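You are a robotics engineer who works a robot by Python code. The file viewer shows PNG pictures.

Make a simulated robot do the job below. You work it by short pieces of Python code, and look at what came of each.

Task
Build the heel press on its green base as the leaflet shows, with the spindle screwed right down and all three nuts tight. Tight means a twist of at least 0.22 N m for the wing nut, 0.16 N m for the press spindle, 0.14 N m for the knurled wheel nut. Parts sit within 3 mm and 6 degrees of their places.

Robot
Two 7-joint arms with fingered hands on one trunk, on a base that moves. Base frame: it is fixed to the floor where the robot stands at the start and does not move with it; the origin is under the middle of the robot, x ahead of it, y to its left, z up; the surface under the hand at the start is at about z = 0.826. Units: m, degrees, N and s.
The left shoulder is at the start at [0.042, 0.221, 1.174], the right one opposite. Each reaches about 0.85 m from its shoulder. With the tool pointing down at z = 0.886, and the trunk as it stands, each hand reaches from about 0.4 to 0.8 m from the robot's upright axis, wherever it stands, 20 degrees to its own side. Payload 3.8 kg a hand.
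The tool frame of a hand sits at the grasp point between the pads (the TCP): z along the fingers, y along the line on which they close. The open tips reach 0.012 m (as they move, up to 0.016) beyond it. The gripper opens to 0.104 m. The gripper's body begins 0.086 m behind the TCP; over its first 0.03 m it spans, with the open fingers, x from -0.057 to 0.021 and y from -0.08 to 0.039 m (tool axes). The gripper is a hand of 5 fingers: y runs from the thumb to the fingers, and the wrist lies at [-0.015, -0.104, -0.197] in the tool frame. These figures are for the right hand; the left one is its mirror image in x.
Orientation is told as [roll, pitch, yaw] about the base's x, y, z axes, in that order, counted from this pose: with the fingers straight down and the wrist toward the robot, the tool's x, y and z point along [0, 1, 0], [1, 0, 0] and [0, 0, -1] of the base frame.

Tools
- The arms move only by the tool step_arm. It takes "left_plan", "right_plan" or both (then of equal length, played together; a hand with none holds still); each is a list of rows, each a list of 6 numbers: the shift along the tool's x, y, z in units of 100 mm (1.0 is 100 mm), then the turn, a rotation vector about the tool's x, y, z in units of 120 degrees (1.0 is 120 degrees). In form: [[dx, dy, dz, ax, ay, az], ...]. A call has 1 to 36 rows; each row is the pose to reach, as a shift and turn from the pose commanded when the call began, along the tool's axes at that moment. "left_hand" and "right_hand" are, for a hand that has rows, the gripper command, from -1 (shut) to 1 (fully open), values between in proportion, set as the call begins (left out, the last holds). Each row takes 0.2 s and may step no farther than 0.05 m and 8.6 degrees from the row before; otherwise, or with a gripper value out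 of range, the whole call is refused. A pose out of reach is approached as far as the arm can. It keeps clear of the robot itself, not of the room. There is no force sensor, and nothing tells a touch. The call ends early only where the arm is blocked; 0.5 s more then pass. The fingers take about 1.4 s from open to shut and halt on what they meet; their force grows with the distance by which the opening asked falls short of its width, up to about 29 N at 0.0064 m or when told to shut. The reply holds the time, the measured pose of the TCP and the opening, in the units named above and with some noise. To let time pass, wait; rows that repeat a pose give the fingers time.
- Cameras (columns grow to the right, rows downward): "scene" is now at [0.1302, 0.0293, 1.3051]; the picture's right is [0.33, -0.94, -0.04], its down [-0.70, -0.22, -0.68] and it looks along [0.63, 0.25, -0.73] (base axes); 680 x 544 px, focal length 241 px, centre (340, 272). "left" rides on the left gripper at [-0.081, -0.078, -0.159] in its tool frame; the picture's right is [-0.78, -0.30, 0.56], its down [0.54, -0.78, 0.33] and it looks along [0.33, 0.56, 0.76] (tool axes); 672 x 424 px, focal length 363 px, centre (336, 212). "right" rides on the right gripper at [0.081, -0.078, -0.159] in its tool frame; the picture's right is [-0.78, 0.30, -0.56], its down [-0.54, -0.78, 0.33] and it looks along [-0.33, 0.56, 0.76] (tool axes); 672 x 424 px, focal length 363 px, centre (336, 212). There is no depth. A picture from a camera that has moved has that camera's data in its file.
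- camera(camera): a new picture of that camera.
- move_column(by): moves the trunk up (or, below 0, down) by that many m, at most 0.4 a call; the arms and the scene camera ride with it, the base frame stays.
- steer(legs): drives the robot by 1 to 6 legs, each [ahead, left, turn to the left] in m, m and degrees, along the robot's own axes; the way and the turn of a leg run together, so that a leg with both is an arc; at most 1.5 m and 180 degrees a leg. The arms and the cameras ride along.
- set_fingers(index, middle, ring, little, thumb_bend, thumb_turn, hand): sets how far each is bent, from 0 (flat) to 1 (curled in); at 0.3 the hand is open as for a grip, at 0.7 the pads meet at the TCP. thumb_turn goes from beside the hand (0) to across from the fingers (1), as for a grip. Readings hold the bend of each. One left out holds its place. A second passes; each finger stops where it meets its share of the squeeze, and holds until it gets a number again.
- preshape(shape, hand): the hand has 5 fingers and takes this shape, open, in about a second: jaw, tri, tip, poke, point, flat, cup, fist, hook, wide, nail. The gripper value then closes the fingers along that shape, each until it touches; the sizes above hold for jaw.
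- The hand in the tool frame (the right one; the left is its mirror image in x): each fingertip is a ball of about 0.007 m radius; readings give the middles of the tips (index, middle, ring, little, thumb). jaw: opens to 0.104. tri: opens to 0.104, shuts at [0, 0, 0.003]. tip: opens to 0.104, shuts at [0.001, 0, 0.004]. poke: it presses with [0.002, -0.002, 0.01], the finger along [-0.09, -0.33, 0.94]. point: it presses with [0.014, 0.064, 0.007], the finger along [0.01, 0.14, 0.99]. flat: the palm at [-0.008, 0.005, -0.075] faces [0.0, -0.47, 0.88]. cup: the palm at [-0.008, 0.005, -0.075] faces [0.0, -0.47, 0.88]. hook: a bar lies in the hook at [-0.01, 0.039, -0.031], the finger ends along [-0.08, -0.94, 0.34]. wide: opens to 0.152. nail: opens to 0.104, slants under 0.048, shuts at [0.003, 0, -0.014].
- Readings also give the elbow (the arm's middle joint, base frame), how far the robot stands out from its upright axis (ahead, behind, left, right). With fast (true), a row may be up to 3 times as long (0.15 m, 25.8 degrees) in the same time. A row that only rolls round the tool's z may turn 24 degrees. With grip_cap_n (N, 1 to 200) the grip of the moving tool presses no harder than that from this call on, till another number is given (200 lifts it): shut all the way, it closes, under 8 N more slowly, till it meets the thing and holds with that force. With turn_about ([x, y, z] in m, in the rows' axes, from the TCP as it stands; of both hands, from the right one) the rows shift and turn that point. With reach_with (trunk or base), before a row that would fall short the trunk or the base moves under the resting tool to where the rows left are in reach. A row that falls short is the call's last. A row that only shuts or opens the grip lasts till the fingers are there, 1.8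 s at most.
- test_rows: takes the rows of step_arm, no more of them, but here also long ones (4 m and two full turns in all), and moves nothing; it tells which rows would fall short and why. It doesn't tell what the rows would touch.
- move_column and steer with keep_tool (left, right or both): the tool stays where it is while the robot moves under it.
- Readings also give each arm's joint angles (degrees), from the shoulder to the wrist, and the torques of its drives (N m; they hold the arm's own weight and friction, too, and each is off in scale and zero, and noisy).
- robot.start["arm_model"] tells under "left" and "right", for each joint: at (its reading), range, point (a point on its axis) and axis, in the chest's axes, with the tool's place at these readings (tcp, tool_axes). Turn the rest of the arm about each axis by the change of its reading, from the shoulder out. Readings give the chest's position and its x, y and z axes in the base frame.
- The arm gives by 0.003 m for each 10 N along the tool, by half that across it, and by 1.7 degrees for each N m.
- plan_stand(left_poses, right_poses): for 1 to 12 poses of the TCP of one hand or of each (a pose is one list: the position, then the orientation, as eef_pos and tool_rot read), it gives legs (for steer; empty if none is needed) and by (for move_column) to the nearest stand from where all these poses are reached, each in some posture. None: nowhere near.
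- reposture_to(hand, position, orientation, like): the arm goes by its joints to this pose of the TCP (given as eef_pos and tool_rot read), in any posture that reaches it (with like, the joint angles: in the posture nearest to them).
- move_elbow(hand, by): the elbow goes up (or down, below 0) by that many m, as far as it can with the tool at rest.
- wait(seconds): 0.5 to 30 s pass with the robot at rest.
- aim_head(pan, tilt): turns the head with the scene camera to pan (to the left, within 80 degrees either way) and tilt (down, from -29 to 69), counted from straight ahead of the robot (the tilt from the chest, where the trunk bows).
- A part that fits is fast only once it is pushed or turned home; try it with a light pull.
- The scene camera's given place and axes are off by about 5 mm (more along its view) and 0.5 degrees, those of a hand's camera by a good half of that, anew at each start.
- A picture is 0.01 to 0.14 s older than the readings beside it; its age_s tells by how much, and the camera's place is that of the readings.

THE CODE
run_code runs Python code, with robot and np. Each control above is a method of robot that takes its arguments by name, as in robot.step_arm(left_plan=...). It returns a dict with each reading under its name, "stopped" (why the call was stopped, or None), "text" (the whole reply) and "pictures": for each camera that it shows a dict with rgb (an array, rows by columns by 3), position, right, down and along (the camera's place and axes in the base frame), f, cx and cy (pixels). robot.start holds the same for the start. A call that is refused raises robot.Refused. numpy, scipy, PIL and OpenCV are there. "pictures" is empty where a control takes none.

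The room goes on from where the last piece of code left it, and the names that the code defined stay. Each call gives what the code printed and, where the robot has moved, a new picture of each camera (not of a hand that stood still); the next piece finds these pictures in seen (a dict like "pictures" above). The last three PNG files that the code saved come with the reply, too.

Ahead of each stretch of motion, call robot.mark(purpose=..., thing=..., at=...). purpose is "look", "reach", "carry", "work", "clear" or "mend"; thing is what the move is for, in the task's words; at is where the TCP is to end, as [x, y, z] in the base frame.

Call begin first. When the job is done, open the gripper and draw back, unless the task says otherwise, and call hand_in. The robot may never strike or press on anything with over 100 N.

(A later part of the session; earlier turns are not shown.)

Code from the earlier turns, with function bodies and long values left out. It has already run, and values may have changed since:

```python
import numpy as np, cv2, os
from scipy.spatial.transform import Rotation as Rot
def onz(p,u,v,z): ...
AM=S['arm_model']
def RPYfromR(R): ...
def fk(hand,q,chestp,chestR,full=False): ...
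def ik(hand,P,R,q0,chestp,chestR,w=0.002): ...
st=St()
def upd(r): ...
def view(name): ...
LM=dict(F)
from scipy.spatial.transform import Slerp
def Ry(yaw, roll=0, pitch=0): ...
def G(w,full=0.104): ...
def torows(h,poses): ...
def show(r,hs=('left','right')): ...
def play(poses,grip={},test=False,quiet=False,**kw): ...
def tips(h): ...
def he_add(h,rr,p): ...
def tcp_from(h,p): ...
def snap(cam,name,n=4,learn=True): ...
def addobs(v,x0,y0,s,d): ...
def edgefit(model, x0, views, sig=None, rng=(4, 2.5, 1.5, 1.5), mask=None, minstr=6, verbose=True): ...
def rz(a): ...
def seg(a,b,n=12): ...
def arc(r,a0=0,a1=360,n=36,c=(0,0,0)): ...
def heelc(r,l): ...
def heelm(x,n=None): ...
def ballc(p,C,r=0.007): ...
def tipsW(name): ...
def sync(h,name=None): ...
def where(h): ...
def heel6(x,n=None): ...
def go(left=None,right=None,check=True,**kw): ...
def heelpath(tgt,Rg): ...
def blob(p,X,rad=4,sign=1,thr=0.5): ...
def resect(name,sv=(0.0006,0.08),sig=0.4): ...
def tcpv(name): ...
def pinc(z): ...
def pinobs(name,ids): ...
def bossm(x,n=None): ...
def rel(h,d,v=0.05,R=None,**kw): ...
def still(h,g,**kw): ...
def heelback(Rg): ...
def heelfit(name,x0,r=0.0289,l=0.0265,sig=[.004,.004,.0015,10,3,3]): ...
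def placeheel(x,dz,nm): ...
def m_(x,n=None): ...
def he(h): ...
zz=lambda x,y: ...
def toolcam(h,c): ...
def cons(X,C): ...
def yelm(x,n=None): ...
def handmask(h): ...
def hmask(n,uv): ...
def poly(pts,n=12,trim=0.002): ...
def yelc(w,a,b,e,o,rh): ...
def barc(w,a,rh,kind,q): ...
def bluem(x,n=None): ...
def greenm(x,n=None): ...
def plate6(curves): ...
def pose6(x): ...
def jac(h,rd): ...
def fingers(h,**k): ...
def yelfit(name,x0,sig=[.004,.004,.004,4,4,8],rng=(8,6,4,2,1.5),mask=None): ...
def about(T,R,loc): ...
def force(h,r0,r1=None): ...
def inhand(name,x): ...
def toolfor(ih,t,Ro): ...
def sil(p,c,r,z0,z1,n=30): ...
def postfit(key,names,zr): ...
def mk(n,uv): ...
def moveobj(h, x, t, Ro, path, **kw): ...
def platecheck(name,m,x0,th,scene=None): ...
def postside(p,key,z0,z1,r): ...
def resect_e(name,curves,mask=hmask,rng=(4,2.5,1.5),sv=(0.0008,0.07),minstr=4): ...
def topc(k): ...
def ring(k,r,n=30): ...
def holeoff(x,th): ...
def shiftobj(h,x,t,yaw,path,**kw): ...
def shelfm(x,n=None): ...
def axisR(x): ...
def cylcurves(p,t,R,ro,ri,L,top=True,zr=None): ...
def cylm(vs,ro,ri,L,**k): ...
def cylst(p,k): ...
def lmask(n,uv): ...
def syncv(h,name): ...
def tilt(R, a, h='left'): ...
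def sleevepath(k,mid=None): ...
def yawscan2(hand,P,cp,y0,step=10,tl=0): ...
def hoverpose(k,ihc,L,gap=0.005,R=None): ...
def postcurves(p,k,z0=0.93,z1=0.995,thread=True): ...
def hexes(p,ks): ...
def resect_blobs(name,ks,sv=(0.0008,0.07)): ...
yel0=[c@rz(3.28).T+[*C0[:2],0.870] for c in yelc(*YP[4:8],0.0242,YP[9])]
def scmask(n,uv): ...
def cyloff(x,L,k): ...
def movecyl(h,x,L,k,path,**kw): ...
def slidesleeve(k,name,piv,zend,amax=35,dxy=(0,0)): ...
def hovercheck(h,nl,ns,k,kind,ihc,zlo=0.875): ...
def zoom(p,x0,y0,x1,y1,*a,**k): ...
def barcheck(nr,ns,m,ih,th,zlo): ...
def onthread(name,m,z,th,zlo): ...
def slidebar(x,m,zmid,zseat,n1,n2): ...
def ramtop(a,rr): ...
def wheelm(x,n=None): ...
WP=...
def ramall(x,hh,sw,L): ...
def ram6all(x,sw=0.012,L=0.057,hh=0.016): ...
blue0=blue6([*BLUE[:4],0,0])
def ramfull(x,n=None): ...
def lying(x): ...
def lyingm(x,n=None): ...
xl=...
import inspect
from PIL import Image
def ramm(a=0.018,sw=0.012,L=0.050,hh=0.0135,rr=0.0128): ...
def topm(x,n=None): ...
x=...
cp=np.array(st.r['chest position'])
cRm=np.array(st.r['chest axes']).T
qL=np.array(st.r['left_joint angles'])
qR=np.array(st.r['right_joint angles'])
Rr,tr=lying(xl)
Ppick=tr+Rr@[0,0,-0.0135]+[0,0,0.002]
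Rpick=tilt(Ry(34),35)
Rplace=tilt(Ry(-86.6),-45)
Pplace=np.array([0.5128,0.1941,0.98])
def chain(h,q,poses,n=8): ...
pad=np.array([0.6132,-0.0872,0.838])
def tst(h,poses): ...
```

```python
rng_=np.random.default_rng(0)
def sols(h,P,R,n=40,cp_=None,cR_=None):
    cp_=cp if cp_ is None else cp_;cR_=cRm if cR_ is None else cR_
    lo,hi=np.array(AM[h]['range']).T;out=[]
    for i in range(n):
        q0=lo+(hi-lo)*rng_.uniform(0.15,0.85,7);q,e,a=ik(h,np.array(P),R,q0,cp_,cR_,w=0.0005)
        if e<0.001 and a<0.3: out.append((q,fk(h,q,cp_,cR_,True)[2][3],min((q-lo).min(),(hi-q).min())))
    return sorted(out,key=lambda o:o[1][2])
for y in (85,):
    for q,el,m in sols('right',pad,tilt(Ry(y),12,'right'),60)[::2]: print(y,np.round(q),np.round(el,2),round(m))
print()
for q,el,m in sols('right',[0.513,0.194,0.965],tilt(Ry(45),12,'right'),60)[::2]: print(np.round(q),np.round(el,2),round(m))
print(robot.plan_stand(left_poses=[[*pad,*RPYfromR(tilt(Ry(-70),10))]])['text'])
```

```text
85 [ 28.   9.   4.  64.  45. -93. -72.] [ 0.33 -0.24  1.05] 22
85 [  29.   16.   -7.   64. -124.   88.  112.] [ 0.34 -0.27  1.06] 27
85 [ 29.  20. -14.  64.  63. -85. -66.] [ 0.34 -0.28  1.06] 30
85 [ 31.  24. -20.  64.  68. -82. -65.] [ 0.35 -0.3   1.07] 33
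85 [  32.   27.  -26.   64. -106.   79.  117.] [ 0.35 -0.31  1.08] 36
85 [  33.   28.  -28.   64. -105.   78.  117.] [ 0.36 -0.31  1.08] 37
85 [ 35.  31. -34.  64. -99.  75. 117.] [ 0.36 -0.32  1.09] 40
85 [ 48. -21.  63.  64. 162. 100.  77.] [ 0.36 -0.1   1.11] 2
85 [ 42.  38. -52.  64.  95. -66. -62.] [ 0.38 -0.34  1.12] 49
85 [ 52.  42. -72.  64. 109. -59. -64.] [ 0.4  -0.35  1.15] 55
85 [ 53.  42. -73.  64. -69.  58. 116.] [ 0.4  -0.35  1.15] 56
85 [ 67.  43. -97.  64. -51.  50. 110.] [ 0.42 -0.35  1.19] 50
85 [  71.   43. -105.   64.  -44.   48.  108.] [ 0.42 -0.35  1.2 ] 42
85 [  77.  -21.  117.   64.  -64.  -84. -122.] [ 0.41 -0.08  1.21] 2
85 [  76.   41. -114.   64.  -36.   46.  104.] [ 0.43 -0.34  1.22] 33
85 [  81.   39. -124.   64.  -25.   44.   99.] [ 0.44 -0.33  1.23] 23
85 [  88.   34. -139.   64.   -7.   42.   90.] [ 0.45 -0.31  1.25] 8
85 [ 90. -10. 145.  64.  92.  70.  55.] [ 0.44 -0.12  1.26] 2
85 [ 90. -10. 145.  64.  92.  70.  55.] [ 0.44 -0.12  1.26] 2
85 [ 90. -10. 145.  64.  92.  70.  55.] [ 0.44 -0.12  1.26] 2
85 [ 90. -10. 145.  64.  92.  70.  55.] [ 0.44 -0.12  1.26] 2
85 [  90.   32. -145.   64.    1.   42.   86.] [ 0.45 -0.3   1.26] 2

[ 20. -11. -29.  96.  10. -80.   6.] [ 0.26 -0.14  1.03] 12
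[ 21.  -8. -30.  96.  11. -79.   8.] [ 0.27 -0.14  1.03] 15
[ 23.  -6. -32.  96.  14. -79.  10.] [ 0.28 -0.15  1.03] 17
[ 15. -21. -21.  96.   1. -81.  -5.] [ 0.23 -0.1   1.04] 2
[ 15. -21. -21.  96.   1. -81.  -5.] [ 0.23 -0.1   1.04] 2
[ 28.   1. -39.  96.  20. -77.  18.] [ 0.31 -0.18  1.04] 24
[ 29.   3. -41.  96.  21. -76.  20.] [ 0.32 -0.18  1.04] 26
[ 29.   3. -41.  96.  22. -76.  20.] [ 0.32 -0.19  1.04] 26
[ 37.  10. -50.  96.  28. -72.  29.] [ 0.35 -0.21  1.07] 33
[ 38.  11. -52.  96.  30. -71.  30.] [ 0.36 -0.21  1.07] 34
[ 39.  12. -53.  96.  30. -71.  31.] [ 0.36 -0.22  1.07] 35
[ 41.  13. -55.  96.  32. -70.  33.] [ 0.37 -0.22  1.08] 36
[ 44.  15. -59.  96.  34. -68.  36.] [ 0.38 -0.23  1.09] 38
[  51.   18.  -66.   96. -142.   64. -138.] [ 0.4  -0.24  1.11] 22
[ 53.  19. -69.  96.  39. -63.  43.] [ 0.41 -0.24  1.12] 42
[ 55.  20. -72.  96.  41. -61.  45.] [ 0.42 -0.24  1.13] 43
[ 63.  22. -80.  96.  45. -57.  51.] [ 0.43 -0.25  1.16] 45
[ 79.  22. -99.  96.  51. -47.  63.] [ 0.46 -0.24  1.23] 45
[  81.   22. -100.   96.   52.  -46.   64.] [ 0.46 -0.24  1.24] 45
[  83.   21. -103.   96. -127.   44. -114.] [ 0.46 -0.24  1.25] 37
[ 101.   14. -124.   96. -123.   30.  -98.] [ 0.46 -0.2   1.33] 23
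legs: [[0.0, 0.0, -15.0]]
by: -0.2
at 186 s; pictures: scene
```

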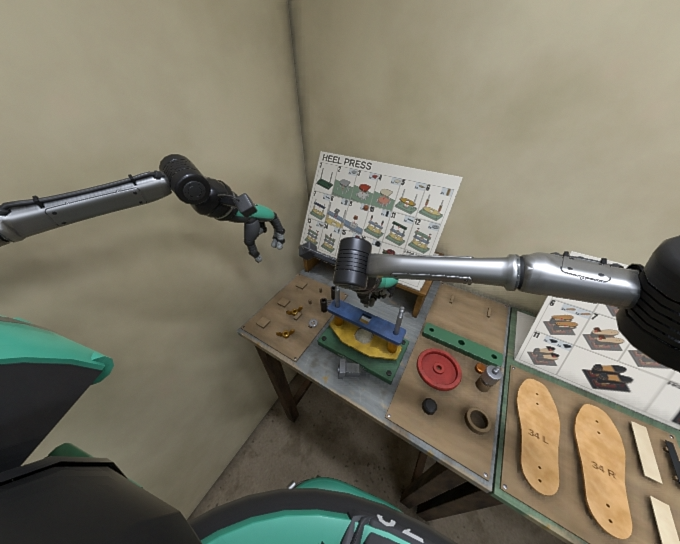

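```python
Rpad=tilt(Ry(88),12,'right')
Pa=np.array([0.50,0.17,1.09])
qa=chain('right',qR,[st.cmd['right'],(np.array([0.515,0.195,1.06]),st.cmd['right'][1]),(Pa,Ry(0))])
Pb=np.array([0.60,-0.0872,1.0])
qb,e,a=ik('right',Pb,Rpad,np.array([62,45,-72,90,109,-59,-64.]),cp,cRm);print(np.round(qb),e,a)
for u in np.linspace(0,1,11):
    P,R,pts,axs=fk('right',qa+(qb-qa)*u,cp,cRm,True);print(round(u,1),np.round(P,3),'wrist',np.round(pts[5],3),'cam',np.round(P+R@[0.081,-0.078,-0.159],3))
print(np.round(RPYfromR(Rpad),1))
```

```text
[0.515 0.195 1.06 ] [  95.    4.  -99.   92. -123.   89.  -77.] e 0.0000 a 0.00 elbow [ 0.451 -0.149  1.305]
[0.5  0.17 1.09] [  97.    8.  -96.  100. -121.   94.  -74.] e 0.0000 a 0.00 elbow [ 0.455 -0.167  1.32 ]
[ 66.  55. -72.  86. 111. -68. -48.] 1.1126692775917054e-06 0.0006520963658465868
0.0 [0.5  0.17 1.09] wrist [0.395 0.155 1.287] cam [0.422 0.251 1.249]
0.1 [0.43  0.195 1.071] wrist [0.432 0.137 1.287] cam [0.448 0.239 1.259]
0.2 [0.383 0.233 1.113] wrist [0.469 0.115 1.283] cam [0.493 0.218 1.272]
0.3 [0.397 0.267 1.191] wrist [0.503 0.088 1.276] cam [0.553 0.183 1.272]
0.4 [0.48  0.275 1.262] wrist [0.536 0.058 1.266] cam [0.611 0.131 1.249]
0.5 [0.602 0.242 1.284] wrist [0.565 0.024 1.254] cam [0.649 0.07  1.206]
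0.6 [0.714 0.172 1.243] wrist [ 0.591 -0.014  1.241] cam [0.654 0.008 1.158]
0.7 [0.773 0.084 1.157] wrist [ 0.613 -0.056  1.228] cam [ 0.632 -0.046  1.123]
0.8 [0.76  0.003 1.063] wrist [ 0.631 -0.1    1.214] cam [ 0.595 -0.088  1.114]
0.9 [ 0.691 -0.053  1.003] wrist [ 0.644 -0.146  1.201] cam [ 0.564 -0.123  1.133]
1.0 [ 0.6   -0.087  1.   ] wrist [ 0.652 -0.194  1.19 ] cam [ 0.551 -0.164  1.172]
[12.  0. 88.]
at 186 s; pictures: none, as the robot has not moved
```

```python
Pa=np.array([0.49,0.0,1.07])
qa=chain('right',qR,[st.cmd['right'],(np.array([0.515,0.195,1.06]),st.cmd['right'][1]),(Pa,Ry(20))])
Pb=np.array([0.575,-0.10,1.01])
qb,e,a=ik('right',Pb,Rpad,np.array([62,45,-72,90,109,-59,-64.]),cp,cRm);print(np.round(qb),e,a)
for u in np.linspace(0,1,11):
    P,R,pts,axs=fk('right',qa+(qb-qa)*u,cp,cRm,True);print(round(u,1),np.round(P,3),'wrist',np.round(pts[5],3),'cam',np.round(P+R@[0.081,-0.078,-0.159],3),'el',np.round(pts[3],2))
print({k:np.round(v,3) for k,v in LM.items()})
```

```text
[0.515 0.195 1.06 ] [  95.    4.  -99.   92. -123.   89.  -77.] e 0.0000 a 0.00 elbow [ 0.451 -0.149  1.305]
[0.49 0.   1.07] [ 100.   50. -103.  136. -128.   77.  -93.] e 0.0000 a 0.00 elbow [ 0.424 -0.374  1.317]
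[ 65.  61. -72.  94. 112. -67. -46.] 2.1443920976680386e-06 0.0008142595502060367
0.0 [0.49 0.   1.07] wrist [ 0.397 -0.05   1.267] cam [0.389 0.049 1.229] el [ 0.42 -0.37  1.32]
0.1 [0.422 0.041 1.063] wrist [ 0.423 -0.052  1.266] cam [0.414 0.054 1.257] el [ 0.42 -0.38  1.31]
0.2 [0.384 0.091 1.109] wrist [ 0.449 -0.056  1.264] cam [0.464 0.048 1.281] el [ 0.42 -0.38  1.29]
0.3 [0.404 0.133 1.184] wrist [ 0.475 -0.064  1.261] cam [0.529 0.024 1.286] el [ 0.42 -0.39  1.28]
0.4 [0.483 0.147 1.249] wrist [ 0.501 -0.076  1.256] cam [ 0.589 -0.015  1.263] el [ 0.41 -0.39  1.27]
0.5 [0.593 0.123 1.269] wrist [ 0.526 -0.09   1.249] cam [ 0.624 -0.063  1.218] el [ 0.41 -0.4   1.26]
0.6 [0.692 0.066 1.233] wrist [ 0.55  -0.107  1.242] cam [ 0.626 -0.106  1.167] el [ 0.4  -0.4   1.26]
0.7 [ 0.741 -0.004  1.153] wrist [ 0.572 -0.128  1.233] cam [ 0.6   -0.136  1.13 ] el [ 0.4  -0.41  1.25]
0.8 [ 0.725 -0.061  1.066] wrist [ 0.593 -0.151  1.223] cam [ 0.562 -0.151  1.121] el [ 0.39 -0.41  1.24]
0.9 [ 0.659 -0.092  1.011] wrist [ 0.611 -0.178  1.212] cam [ 0.532 -0.161  1.142] el [ 0.39 -0.42  1.23]
1.0 [ 0.575 -0.1    1.01 ] wrist [ 0.627 -0.206  1.2  ] cam [ 0.526 -0.176  1.182] el [ 0.38 -0.42  1.23]
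{'boltFL': array([0.557, 0.292, 0.846]), 'boltNL': array([0.457, 0.286, 0.846]), 'boltFR': array([0.568, 0.101, 0.846]), 'boltNR': array([0.469, 0.095, 0.846]), 'postR': array([0.518, 0.114, 1.031]), 'postL': array([0.509, 0.273, 1.031]), 'pin1': array([0.531, 0.222, 0.861]), 'pin2': array([0.492, 0.22 , 0.861]), 'pin3': array([0.48 , 0.175, 0.861]), 'pin4': array([0.498, 0.161, 0.861]), 'brass1': array([0.605, 0.414, 0.886]), 'brass2': array([0.546, 0.411, 0.886]), 'black1': array([0.609, 0.36 , 0.872]), 'black2': array([0.549, 0.356, 0.872]), 'washer1': array([0.485, 0.348, 0.837]), 'washer2': array([0.578, 0.358, 0.828]), 'wing1': array([0.486, 0.423, 0.839]), 'wing2': array([0.412, 0.39 , 0.838]), 'block': array([0.479, 0.406, 0.836]), 'whiteA': array([0.436, 0.451, 0.839]), 'whiteB': array([0.378, 0.448, 0.838]), 'greyA': array([0.528, 0.457, 0.84 ]), 'greyB': array([0.472, 0.454, 0.839]), 'scrL1': array([0.363, 0.515, 0.827]), 'scrL2': array([0.375, 0.32 , 0.827]), 'scrL3': array([0.64 , 0.336, 0.827]), 'yelL': array([0.812, 0.06 , 0.842]), 'yelR': array([ 0.82 , -0.1  ,  0.842]), 'blueL': array([0.722, 0.055, 0.84 ]), 'blueR': array([ 0.732, -0.104,  0.84 ]), 'grL': array([0.649, 0.051, 0.848]), 'grM': array([ 0.654, -0.029,  0.848]), 'grR': array([ 0.658, -0.108,  0.848]), 'wheel': array([ 0.556, -0.002,  0.84 ]), 'copper': array([ 0.613, -0.087,  0.843]), 'spinTop': array([ 0.575, -0.102,  0.922]), 'spinCol': array([ 0.575, -0.103,  0.9  ]), 'pin5': array([0.532, 0.163, 0.861]), 'pin6': array([0.547, 0.179, 0.861]), 'scrR1': array([0.39 , 0.054, 0.827]), 'scrR2': array([ 0.402, -0.143,  0.827]), 'scrR3': array([0.873, 0.084, 0.827]), 'scrR4': array([ 0.886, -0.114,  0.827]), 'knurl': array([ 0.459, -0.013,  0.838]), 'ram': array([ 0.484, -0.107,  0.886]), 'scrS1':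 array([ 0.668, -0.159,  0.829]), 'scrL4': array([0.627, 0.53 , 0.827]), 'redA': array([0.615, 0.456, 0.844]), 'redB': array([0.564, 0.448, 0.836]), 'leafBR': array([0.674, 0.116, 0.946]), 'frBR': array([0.678, 0.126, 0.951]), 'dA': array([0.687, 0.13 , 0.97 ]), 'dB': array([0.704, 0.13 , 1.001]), 'dC': array([0.701, 0.19 , 1.002]), 'dD': array([0.684, 0.189, 0.971]), 'yA': array([0.827, 0.08 , 0.845]), 'yB': array([0.793, 0.079, 0.84 ]), 'yC': array([0.865, 0.02 , 0.835]), 'yD': array([ 0.864, -0.058,  0.842]), 'yE': array([0.768, 0.018, 0.842]), 'bsq': array([ 0.739, -0.012,  0.837])}
at 186 s; pictures: none, as the robot has not moved
```

```python
robot.mark(purpose='reach',thing='copper pad',at=[0.6132,-0.0872,0.84])
r=go(right=[([0.513,0.195,1.06],None,0.12),(Pa,Ry(20),0.2)],gr=G(0.04))
qb,e,a=ik('right',Pb,Rpad,np.array([62,45,-72,90,109,-59,-64.]),cp,cRm)
r=upd(robot.reposture_to(hand='right',position=[float(v) for v in Pb],orientation=[float(v) for v in RPYfromR(Rpad)],like=[float(v) for v in qb]))
st.cmd['right']=(Pb,Rpad);show(r)
where('right');where('left')
```

```text
t=187.9 stopped=None
 right pos [0.4898 0.002  1.0698] rot [0.0, 0.0, 20.0] w 0.0410 err(mm) [-0.2  2.  -0.2] (deg) [0. 0. 0.]
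   q [98.5, 49.4, -102.3, 135.3, -129.0, 77.6, -92.8] tq [18.2, 0.11, 9.68, 0.53, -0.75, 0.1, 0.26] elbow [0.4257, -0.3724, 1.3116]
 TEXT: ["right joints allow a turn about the tool's z of: [290.0, -50.0]"]
t=193.4 stopped=None
 left pos [0.4527 0.4301 1.0904] rot [0.0, 0.0, 3.5] w 0.0424 err(mm) [-0.7  0.2  2.9] (deg) [-0.1 -0.1 -0. ]
   q [67.8, 87.7, -67.1, 116.5, 76.1, -54.8, 21.4] tq [8.71, 4.27, 9.1, -0.24, -0.11, 0.66, 0.09] elbow [0.0232, 0.4882, 1.2874]
 right pos [ 0.5747 -0.0993  1.0112] rot [12.1, 0.0, 88.0] w 0.0412 err(mm) [-0.3  0.7  1.2] (deg) [ 0.   0.1 -0. ]
   q [63.3, 60.2, -69.0, 93.9, 110.8, -68.0, -45.4] tq [19.5, 2.13, 11.16, 2.08, 0.87, 0.55, 0.12] elbow [0.3832, -0.4215, 1.2246]
right at [ 0.5754 -0.1012  1.0117] [ 1.219e+01 -2.000e-02  8.789e+01] err [ 0.4 -1.2  1.7] [ 0.02  0.19 -0.11]
left at [0.4533 0.4293 1.0898] [0.06 0.02 3.47] err [-0.1 -0.6  2.3] [-0.05 -0.08 -0.07]
at 193 s; pictures: scene, right
```

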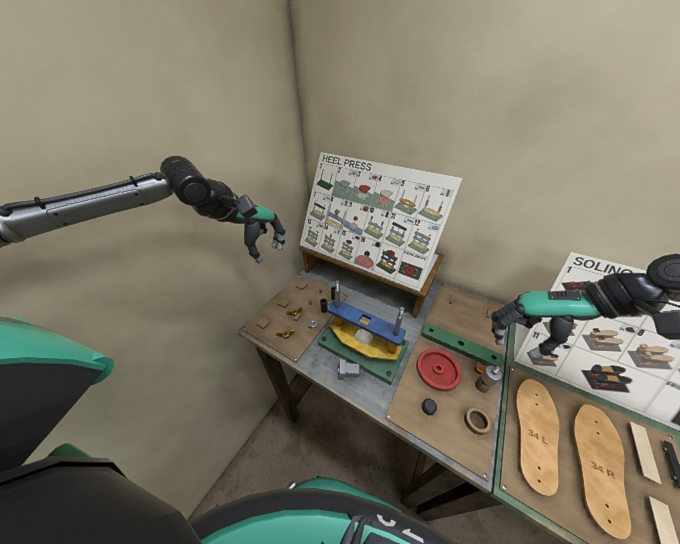

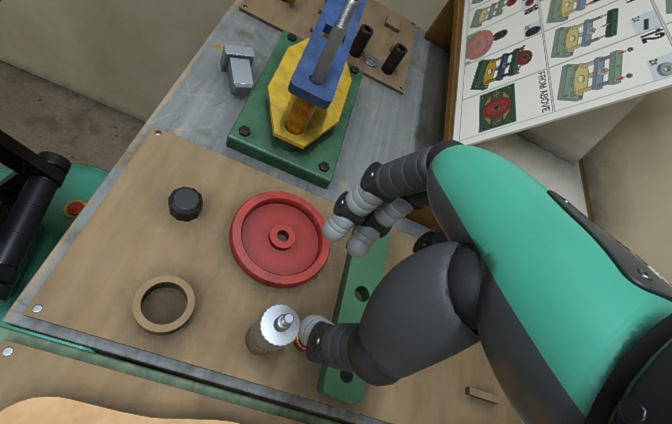

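```python
p=snap('right','R27');s=snap('scene','S14',6)
sync('left')
def benchc(p): return [ring(k,0.0035,12) for k in ('scrR1','scrR2')]+wheelm(WP)+[topc('postR')]*0
try:
    p=resect_e('R27',wheelm(WP)+postcurves(p,'postR',0.95,0.995,False)+yel0[:8],mask=lmask)
except Exception as e: print(e)
s=resect_e('S14',postcurves(s,'postL',0.95,0.995,False)+postcurves(s,'postR',0.95,0.995,False)+yel0[:8]+wheelm(WP),mask=lmask,rng=(2,1.5,1))
def lyall(x,n=None):
    R,t=lying(x);a=0.018;sw,L,hh=x[5:8]
    c=poly([(a,a),(-a,a),(-a,-a),(a,-a)])+[q+[0,0,-hh] for q in poly([(a,a),(-a,a),(-a,-a),(a,-a)])]+[q+[0,0,-L] for q in poly([(sw,sw),(-sw,sw),(-sw,-sw),(sw,-sw)])]+[seg([i*sw,j*sw,-hh],[i*sw,j*sw,-L]) for i in(1,-1) for j in (1,-1)]+[seg([i*a,j*a,-hh],[i*a,j*a,0]) for i in(1,-1) for j in (1,-1)]
    return [q@R.T+t for q in c]
x=edgefit(lyingm,xl,{'R27':p,'S14':s},sig=[.003,.003,.003,3,2,.0005,.002,.001],rng=(3,2,1.2));xl2=x
a=zoom(p,205,30,275,110,10,gamma=0.7,marks=lyingm(x));b=zoom(p,235,290,335,370,10,gamma=0.7,marks=[ring('copper',0.012),ring('spinCol',0.015)])
Image.fromarray(np.hstack([a,b])).save('a.png')
```

```text
sync left [-0.1 -0.6  2.3] [-0.05 -0.08 -0.07]
resect R27 [-0.83 -2.1   0.79] [ 0.    0.08 -0.  ]
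resect S14 [ 0.12 -0.65 -0.04] [0.02 0.06 0.29]
fit [ 4.10900e-01  2.04600e-01  8.41100e-01 -5.62476e+01  9.48290e+00
  1.20000e-02  4.94000e-02  1.34000e-02] n {'R27': 78, 'S14': 78} med 0.18
at 193 s; pictures: a.png
```

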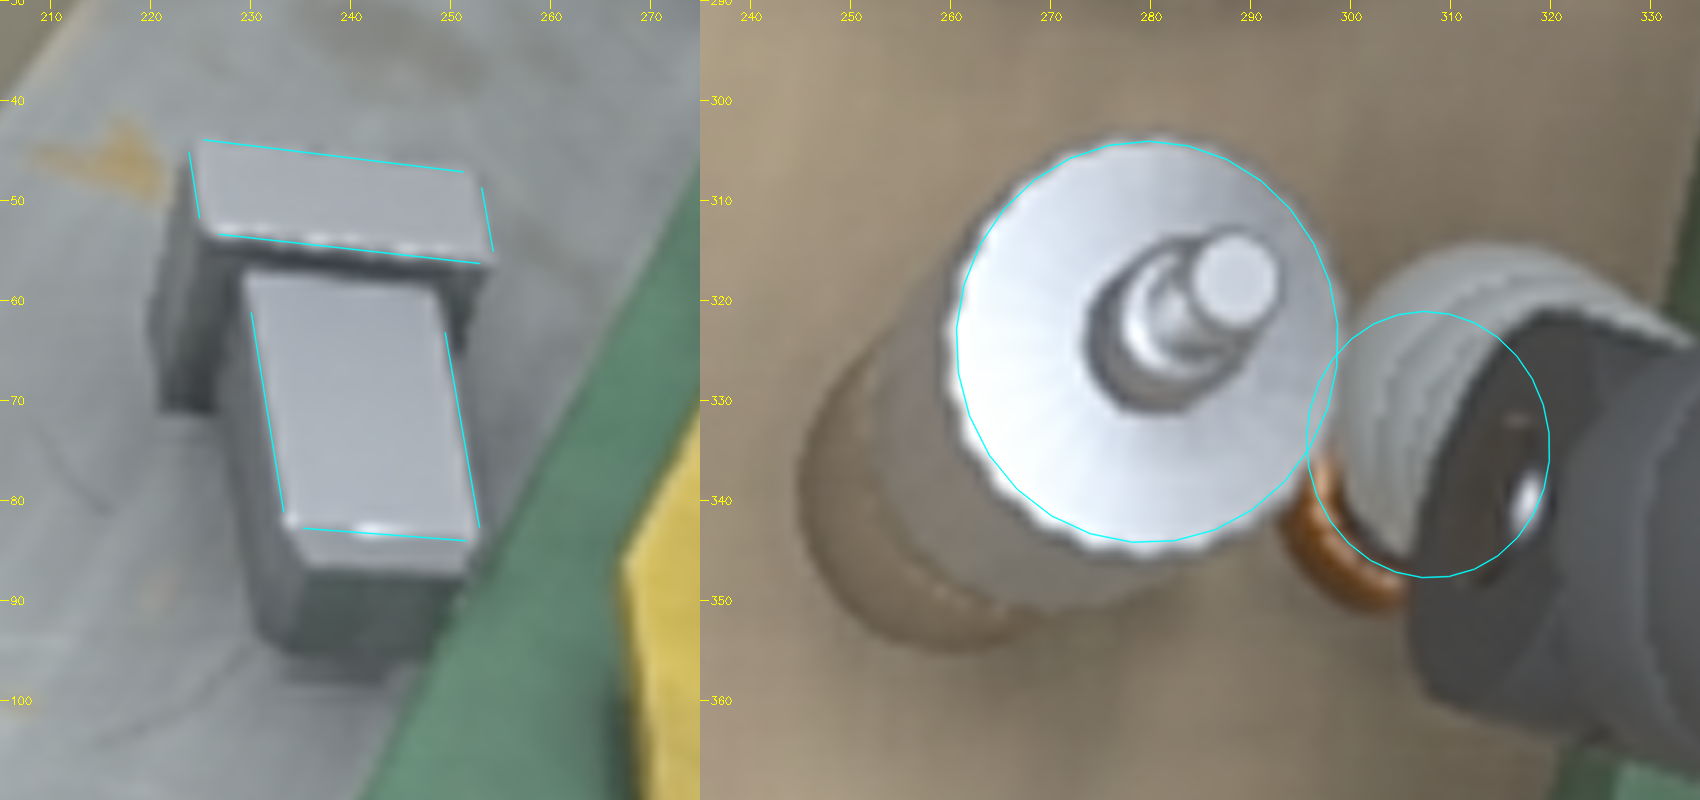

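```python
Rr,tr=lying(xl2)
Ppick=tr+Rr@[0,0,-0.0135]+[0,0,0.003]
Rpick=tilt(Ry(33.8),35)
robot.mark(purpose='mend',thing='ram',at=[float(v) for v in Ppick])
pre=Ppick-Rpick[:,2]*0.045
padT=np.array([0.6132,-0.0872,0.839])
r=go(left=[([0.392,0.30,1.0],tilt(Ry(25),22),0.16),(pre-Rpick[:,2]*0.03,Rpick,0.14),(pre,Rpick,0.08)],
     right=[(padT-Rpad[:,2]*0.11,Rpad,0.06),(padT-Rpad[:,2]*0.05,Rpad,0.05)],gl=G(0.047))
l=snap('left','L33');p=snap('right','R28');s=snap('scene','S15',6)
x=edgefit(lyingm,xl2,{'L33':l},sig=[.003,.003,.003,3,2,.0003,.002,.0005],rng=(5,3,2,1.2),mask=lmask)
a=zoom(l,300,200,460,360,5,gamma=0.7,marks=lyall(x));b=zoom(p,230,220,390,380,5,gamma=0.7,marks=[ring('copper',0.012),ring('spinCol',0.015)])
Image.fromarray(np.hstack([a,b])).save('a.png')
zoom(s,280,300,420,420,7,'b.png',gamma=0.7)
```

```text
t=196.8 stopped=None
 left pos [0.4031 0.2149 0.8794] rot [-35.0, 0.2, 33.8] w 0.0445 err(mm) [-0.9 -0.1  0.6] (deg) [-0.1  0.2 -0. ]
   q [41.1, 71.7, -92.5, 127.3, -14.8, -42.7, 136.5] tq [6.83, 5.71, 5.43, 3.52, -0.69, 0.05, 0.07] elbow [0.0625, 0.4744, 1.1997]
 right pos [ 0.6237 -0.0878  0.8897] rot [12.1, 0.1, 88.0] w 0.0412 err(mm) [ 0.1 -0.2  1.8] (deg) [-0.1  0.1 -0. ]
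   q [56.1, 43.6, -69.5, 66.5, 108.4, -65.1, -62.0] tq [21.87, 3.15, 9.69, 3.6, 1.06, 0.47, 0.21] elbow [0.4021, -0.3571, 1.1692]
 TEXT: ["left joints allow a turn about the tool's z of: [40.0, -120.0]", "right joints allow a turn about the tool's z of: [200.0, -40.0]"]
fit [ 4.11000e-01  2.03800e-01  8.38500e-01 -5.63717e+01  8.96710e+00
  1.20000e-02  4.98000e-02  1.33000e-02] n {'L33': 78} med 0.08
at 197 s; pictures: scene, right, left, a.png, b.png
```

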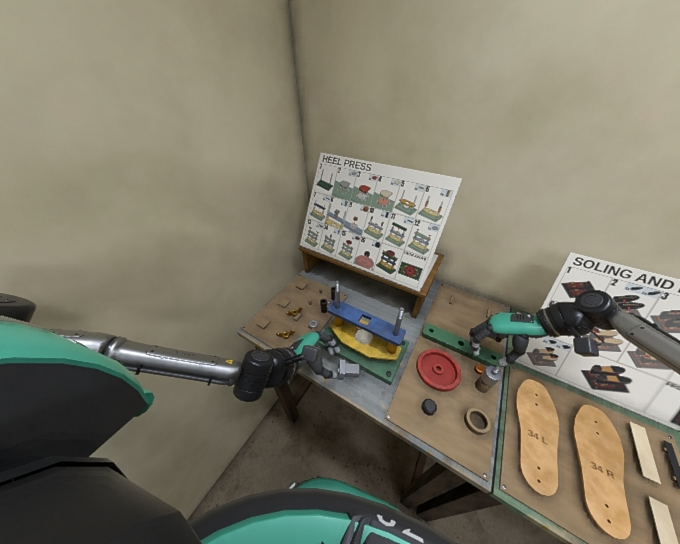

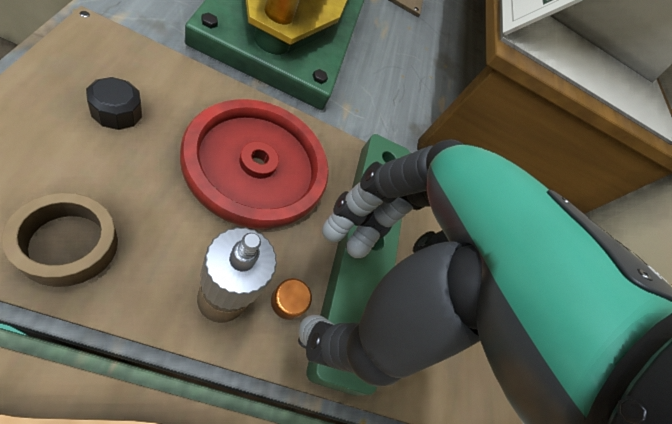

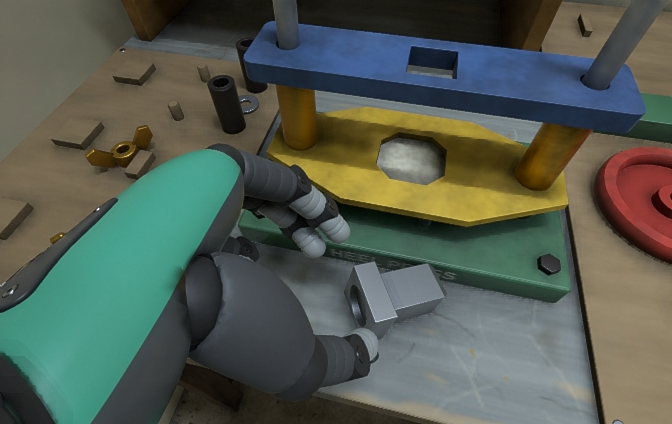

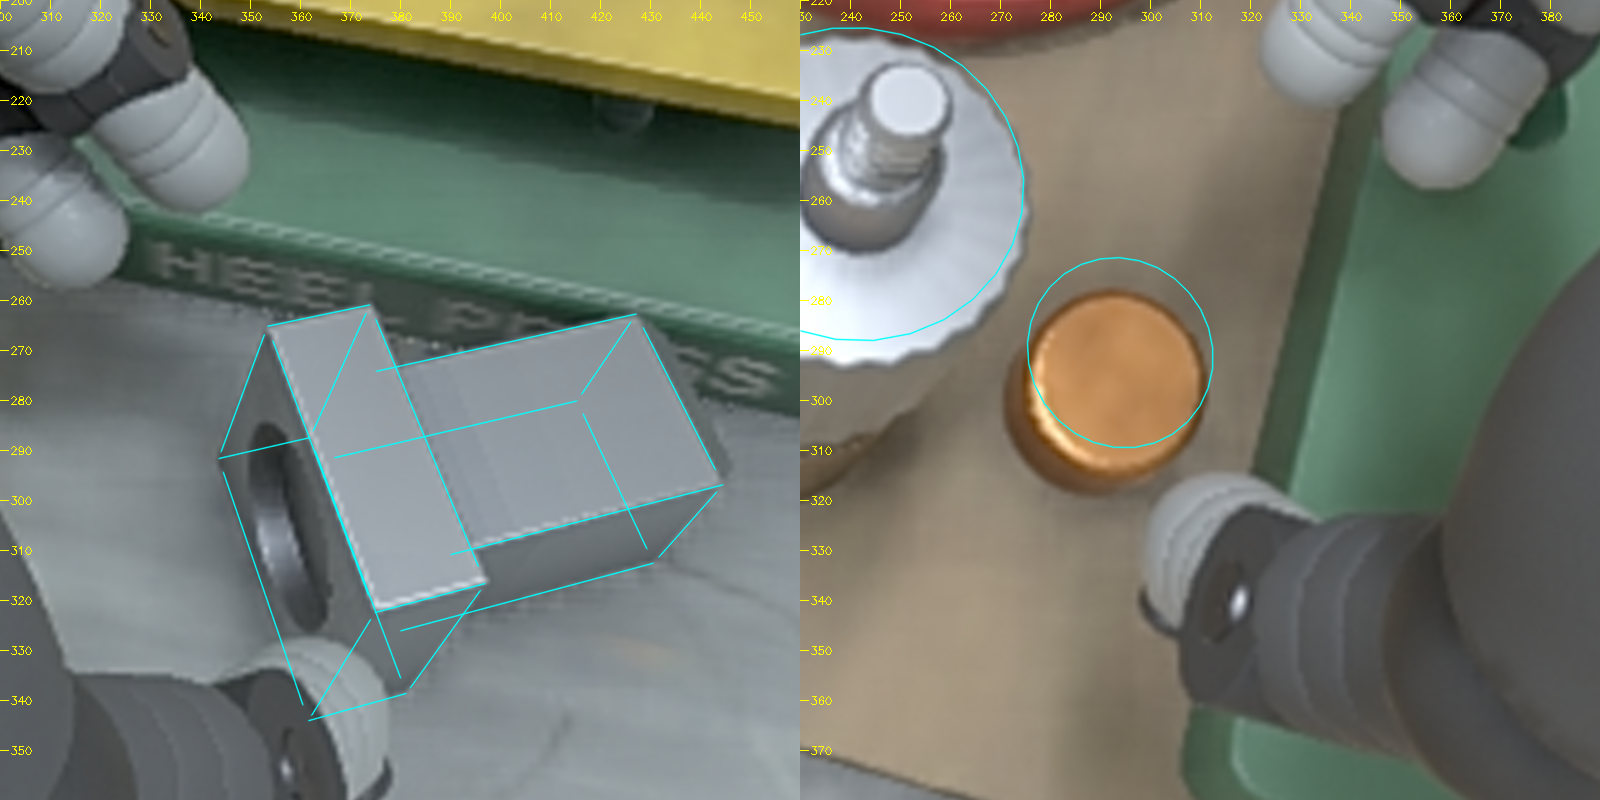

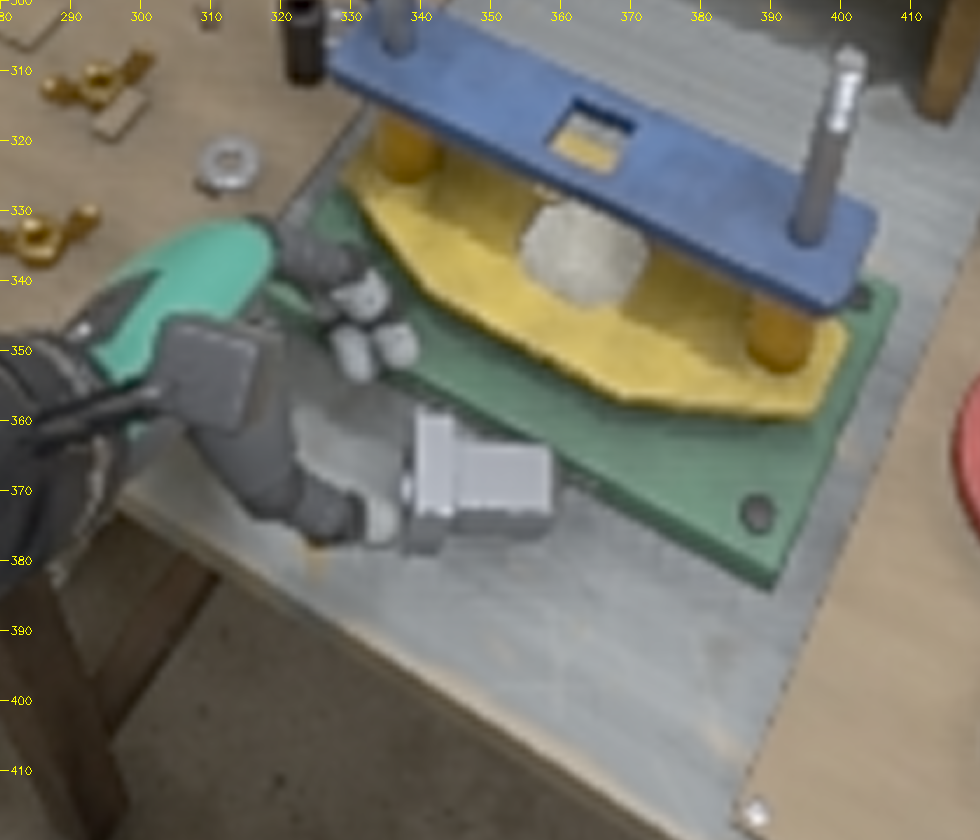

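```python
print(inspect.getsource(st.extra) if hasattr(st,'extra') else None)
print(len(blue0),len(yel0))
l=resect_e('L33',blue0+yel0+postcurves(l,'postR',0.945,0.99,False)+postcurves(l,'postL',0.945,0.99,False),mask=lmask,sv=(0.002,0.1))
zoom(l,200,0,672,330,2.6,'b.png',gamma=0.7,marks=blue0+yel0)
def lym2(x,n=None):
    R,t=lying(x);sw,L,hh,a=x[5:9];up=1 if R[2,1]>0 else -1
    c=[seg([-a+.002,up*a,0],[a-.002,up*a,0],14),seg([-a+.002,up*a,-hh],[a-.002,up*a,-hh],14),seg([a,up*a,-.002],[a,up*a,-hh+.002],6),seg([-a,up*a,-.002],[-a,up*a,-hh+.002],6),
       seg([sw,up*sw,-hh-.006],[sw,up*sw,-L+.002],14),seg([-sw,up*sw,-hh-.006],[-sw,up*sw,-L+.002],14),seg([-sw+.002,up*sw,-L],[sw-.002,up*sw,-L],10)]
    return [q@R.T+t for q in c]
x=edgefit(lym2,np.r_[xl2,0.018],{'L33':l,'R27':view('R27'),'S14':view('S14')},sig=[.003,.003,.003,3,2,.0005,.002,.001,.0005],rng=(4,2,1.2),mask=lmask);xl3=x
print('tcp',np.round(tcpv('L33')[0],4),np.round(st.cmd['left'][0],4))
print(np.round(tipsW('L33'),4));tips('left')
# pad
padm=lambda vs:(lambda x,n: cylcurves(vs[n],x[:3],np.eye(3),x[3],0,x[4]))
vs={'R28':p};x=edgefit(padm(vs),[0.6132,-0.091,0.841,0.012,0.014],vs,sig=[.004,.004,.002,.001,.003],rng=(5,3,1.5),mask=lmask)
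a=zoom(l,300,200,460,360,5,gamma=0.7,marks=lyall(xl3));b=zoom(p,250,255,330,335,10,gamma=0.7,marks=padm(vs)(x,'R28'))
Image.fromarray(np.hstack([a,b])).save('a.png');print(np.round(tcpv('R28')[0],4))
```

```text
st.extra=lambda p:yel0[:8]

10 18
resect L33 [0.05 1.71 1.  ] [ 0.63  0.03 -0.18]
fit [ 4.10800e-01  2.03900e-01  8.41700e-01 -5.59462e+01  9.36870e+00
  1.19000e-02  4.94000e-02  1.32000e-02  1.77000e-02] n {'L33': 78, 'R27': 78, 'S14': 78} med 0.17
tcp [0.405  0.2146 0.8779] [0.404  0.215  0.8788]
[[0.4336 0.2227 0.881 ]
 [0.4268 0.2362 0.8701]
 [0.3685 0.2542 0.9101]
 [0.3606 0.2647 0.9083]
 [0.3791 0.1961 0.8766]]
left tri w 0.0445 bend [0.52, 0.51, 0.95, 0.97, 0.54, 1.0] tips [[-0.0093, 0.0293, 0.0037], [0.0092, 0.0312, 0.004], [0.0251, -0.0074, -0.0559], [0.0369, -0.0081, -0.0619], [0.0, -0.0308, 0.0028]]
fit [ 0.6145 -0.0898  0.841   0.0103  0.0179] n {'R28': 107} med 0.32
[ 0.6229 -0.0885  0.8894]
at 197 s; pictures: b.png, a.png
```

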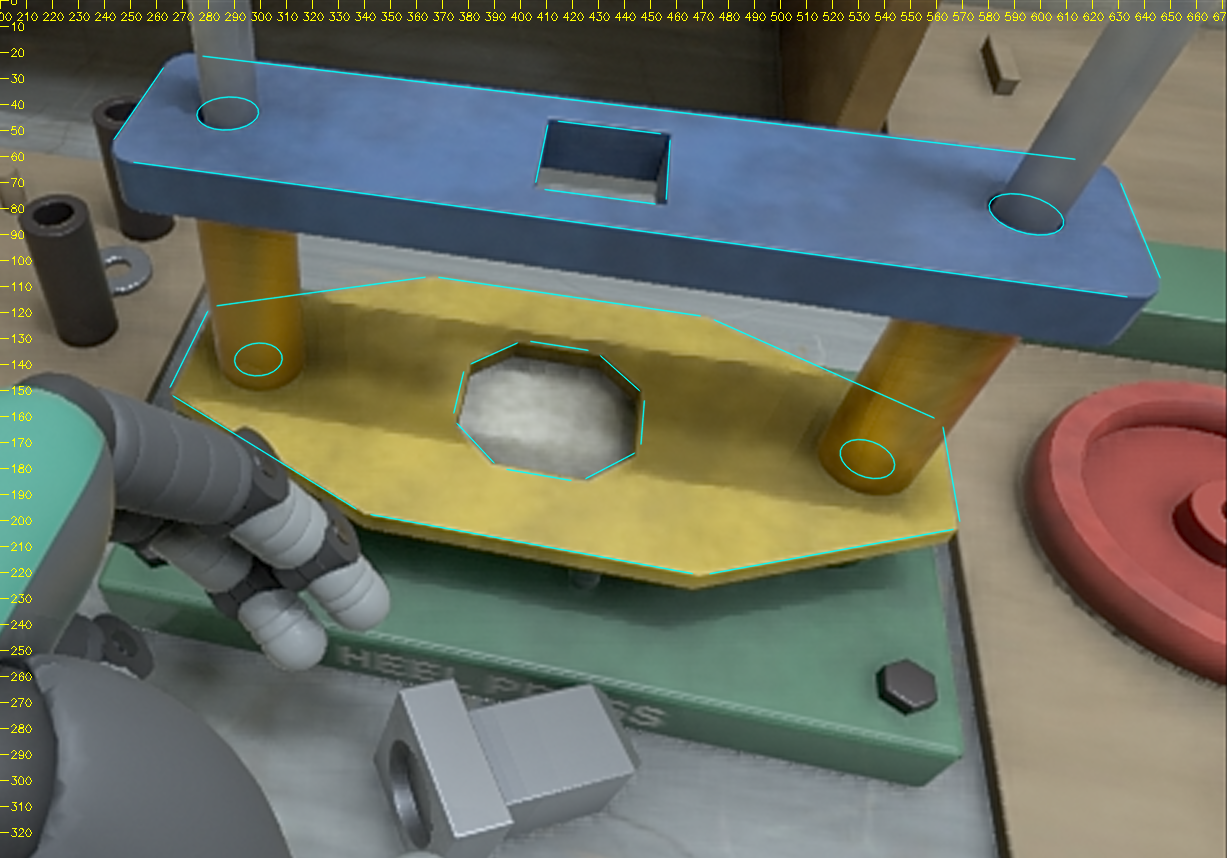

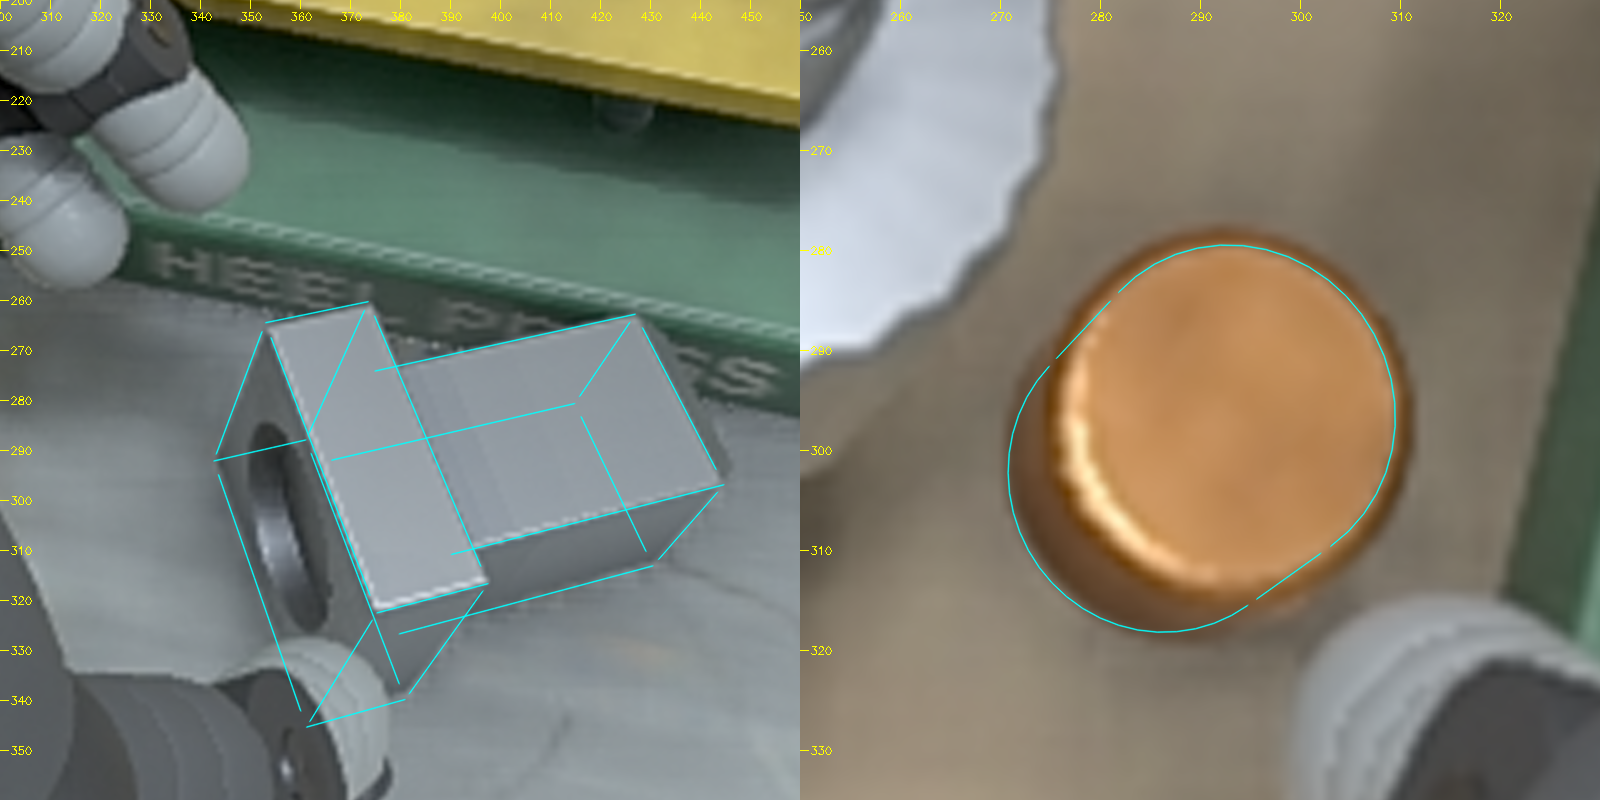

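```python
padx=x.copy()
print('base edge',np.round(onz(l,380,250,0.844),4),np.round(onz(l,330,241.5,0.844),4))
Rr,tr=lying(xl3)
M=tr+Rr@[0,0,-0.0135]+[0,0,0.002]-Rpick[:,1]*0.0025
PL=M-Rpick[:,2]*0.0035+(st.cmd['left'][0]-tcpv('L33')[0])
Rpad2=tilt(Ry(88),9,'right')
PR=np.array([padx[0],padx[1],0.8365])-Rpad2[:,2]*0.0035+(st.cmd['right'][0]-tcpv('R28')[0])
print(PL,PR)
r0=dict(st.r)
r=go(left=[(PL-Rpick[:,2]*0.015,Rpick,0.05),(PL,Rpick,0.025)],right=[(PR-Rpad2[:,2]*0.015,Rpad2,0.05),(PR,Rpad2,0.025)])
print(force('left',r0),force('right',r0));tips('left');tips('right')
l=snap('left','L34');p=snap('right','R29')
x=edgefit(lym2,xl3,{'L34':l},sig=[.003,.003,.003,3,2,.0001,.0002,.0001,.0001],rng=(5,3,2,1.2),mask=lmask)
R_,t_=lying(x);print('tips in ram frame',np.round((tipsW('L34')[[0,1,4]]-t_)@R_*1000,1))
a=zoom(l,270,190,430,350,5,gamma=0.7,marks=lyall(x));b=zoom(p,260,200,420,360,5,gamma=0.7)
Image.fromarray(np.hstack([a,b])).save('a.png')
```

```text
base edge [0.4504 0.199  0.844 ] [0.4474 0.232  0.844 ]
[0.41401507 0.19346828 0.84520964] [ 0.61580163 -0.08883608  0.83842433]
t=199.6 stopped=None
 left pos [0.4127 0.1948 0.8467] rot [-34.9, -0.3, 34.1] w 0.0452 err(mm) [-1.3  1.3  1.5] (deg) [ 0.3 -0.2  0.3]
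   q [37.9, 64.0, -92.1, 120.9, -18.7, -44.9, 138.5] tq [7.17, 3.62, 5.09, 3.12, -0.27, 0.21, 0.0] elbow [0.0826, 0.4606, 1.1701]
 right pos [ 0.6155 -0.0886  0.8398] rot [8.9, -0.3, 88.0] w 0.0404 err(mm) [-0.3  0.2  1.4] (deg) [ 0.3 -0.1 -0. ]
   q [52.2, 42.4, -71.4, 64.5, 108.7, -58.1, -67.4] tq [19.71, 3.14, 8.02, 2.09, 0.62, 0.22, 0.07] elbow [0.3988, -0.3543, 1.154]
 TEXT: ["left joints allow a turn about the tool's z of: [40.0, -130.0]", "right joints allow a turn about the tool's z of: [200.0, -40.0]"]
[-4.1  2.7  6. ] [0.5 0.9 4.3]
left tri w 0.0452 bend [0.52, 0.53, 0.95, 0.97, 0.54, 1.0] tips [[-0.0093, 0.0293, 0.0037], [0.0089, 0.0301, 0.0043], [0.0251, -0.0074, -0.0559], [0.0369, -0.0081, -0.0619], [0.0, -0.0308, 0.0028]]
right tri w 0.0404 bend [0.54, 0.55, 0.95, 0.96, 0.54, 1.0] tips [[0.01, 0.0263, 0.0038], [-0.0079, 0.0267, 0.0037], [-0.0252, -0.0068, -0.0544], [-0.037, -0.0094, -0.0602], [0.0, -0.028, 0.0034]]
fit [ 4.09300e-01  2.03700e-01  8.39500e-01 -5.61736e+01  9.09170e+00
  1.19000e-02  4.93000e-02  1.32000e-02  1.77000e-02] n {'L34': 67} med 0.10
tips in ram frame [[ 27.  -11.3 -16.8]
 [ 27.7   1.8  -4.1]
 [-33.2  -5.2  -9.9]]
at 200 s; pictures: scene, right, left, a.png
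```

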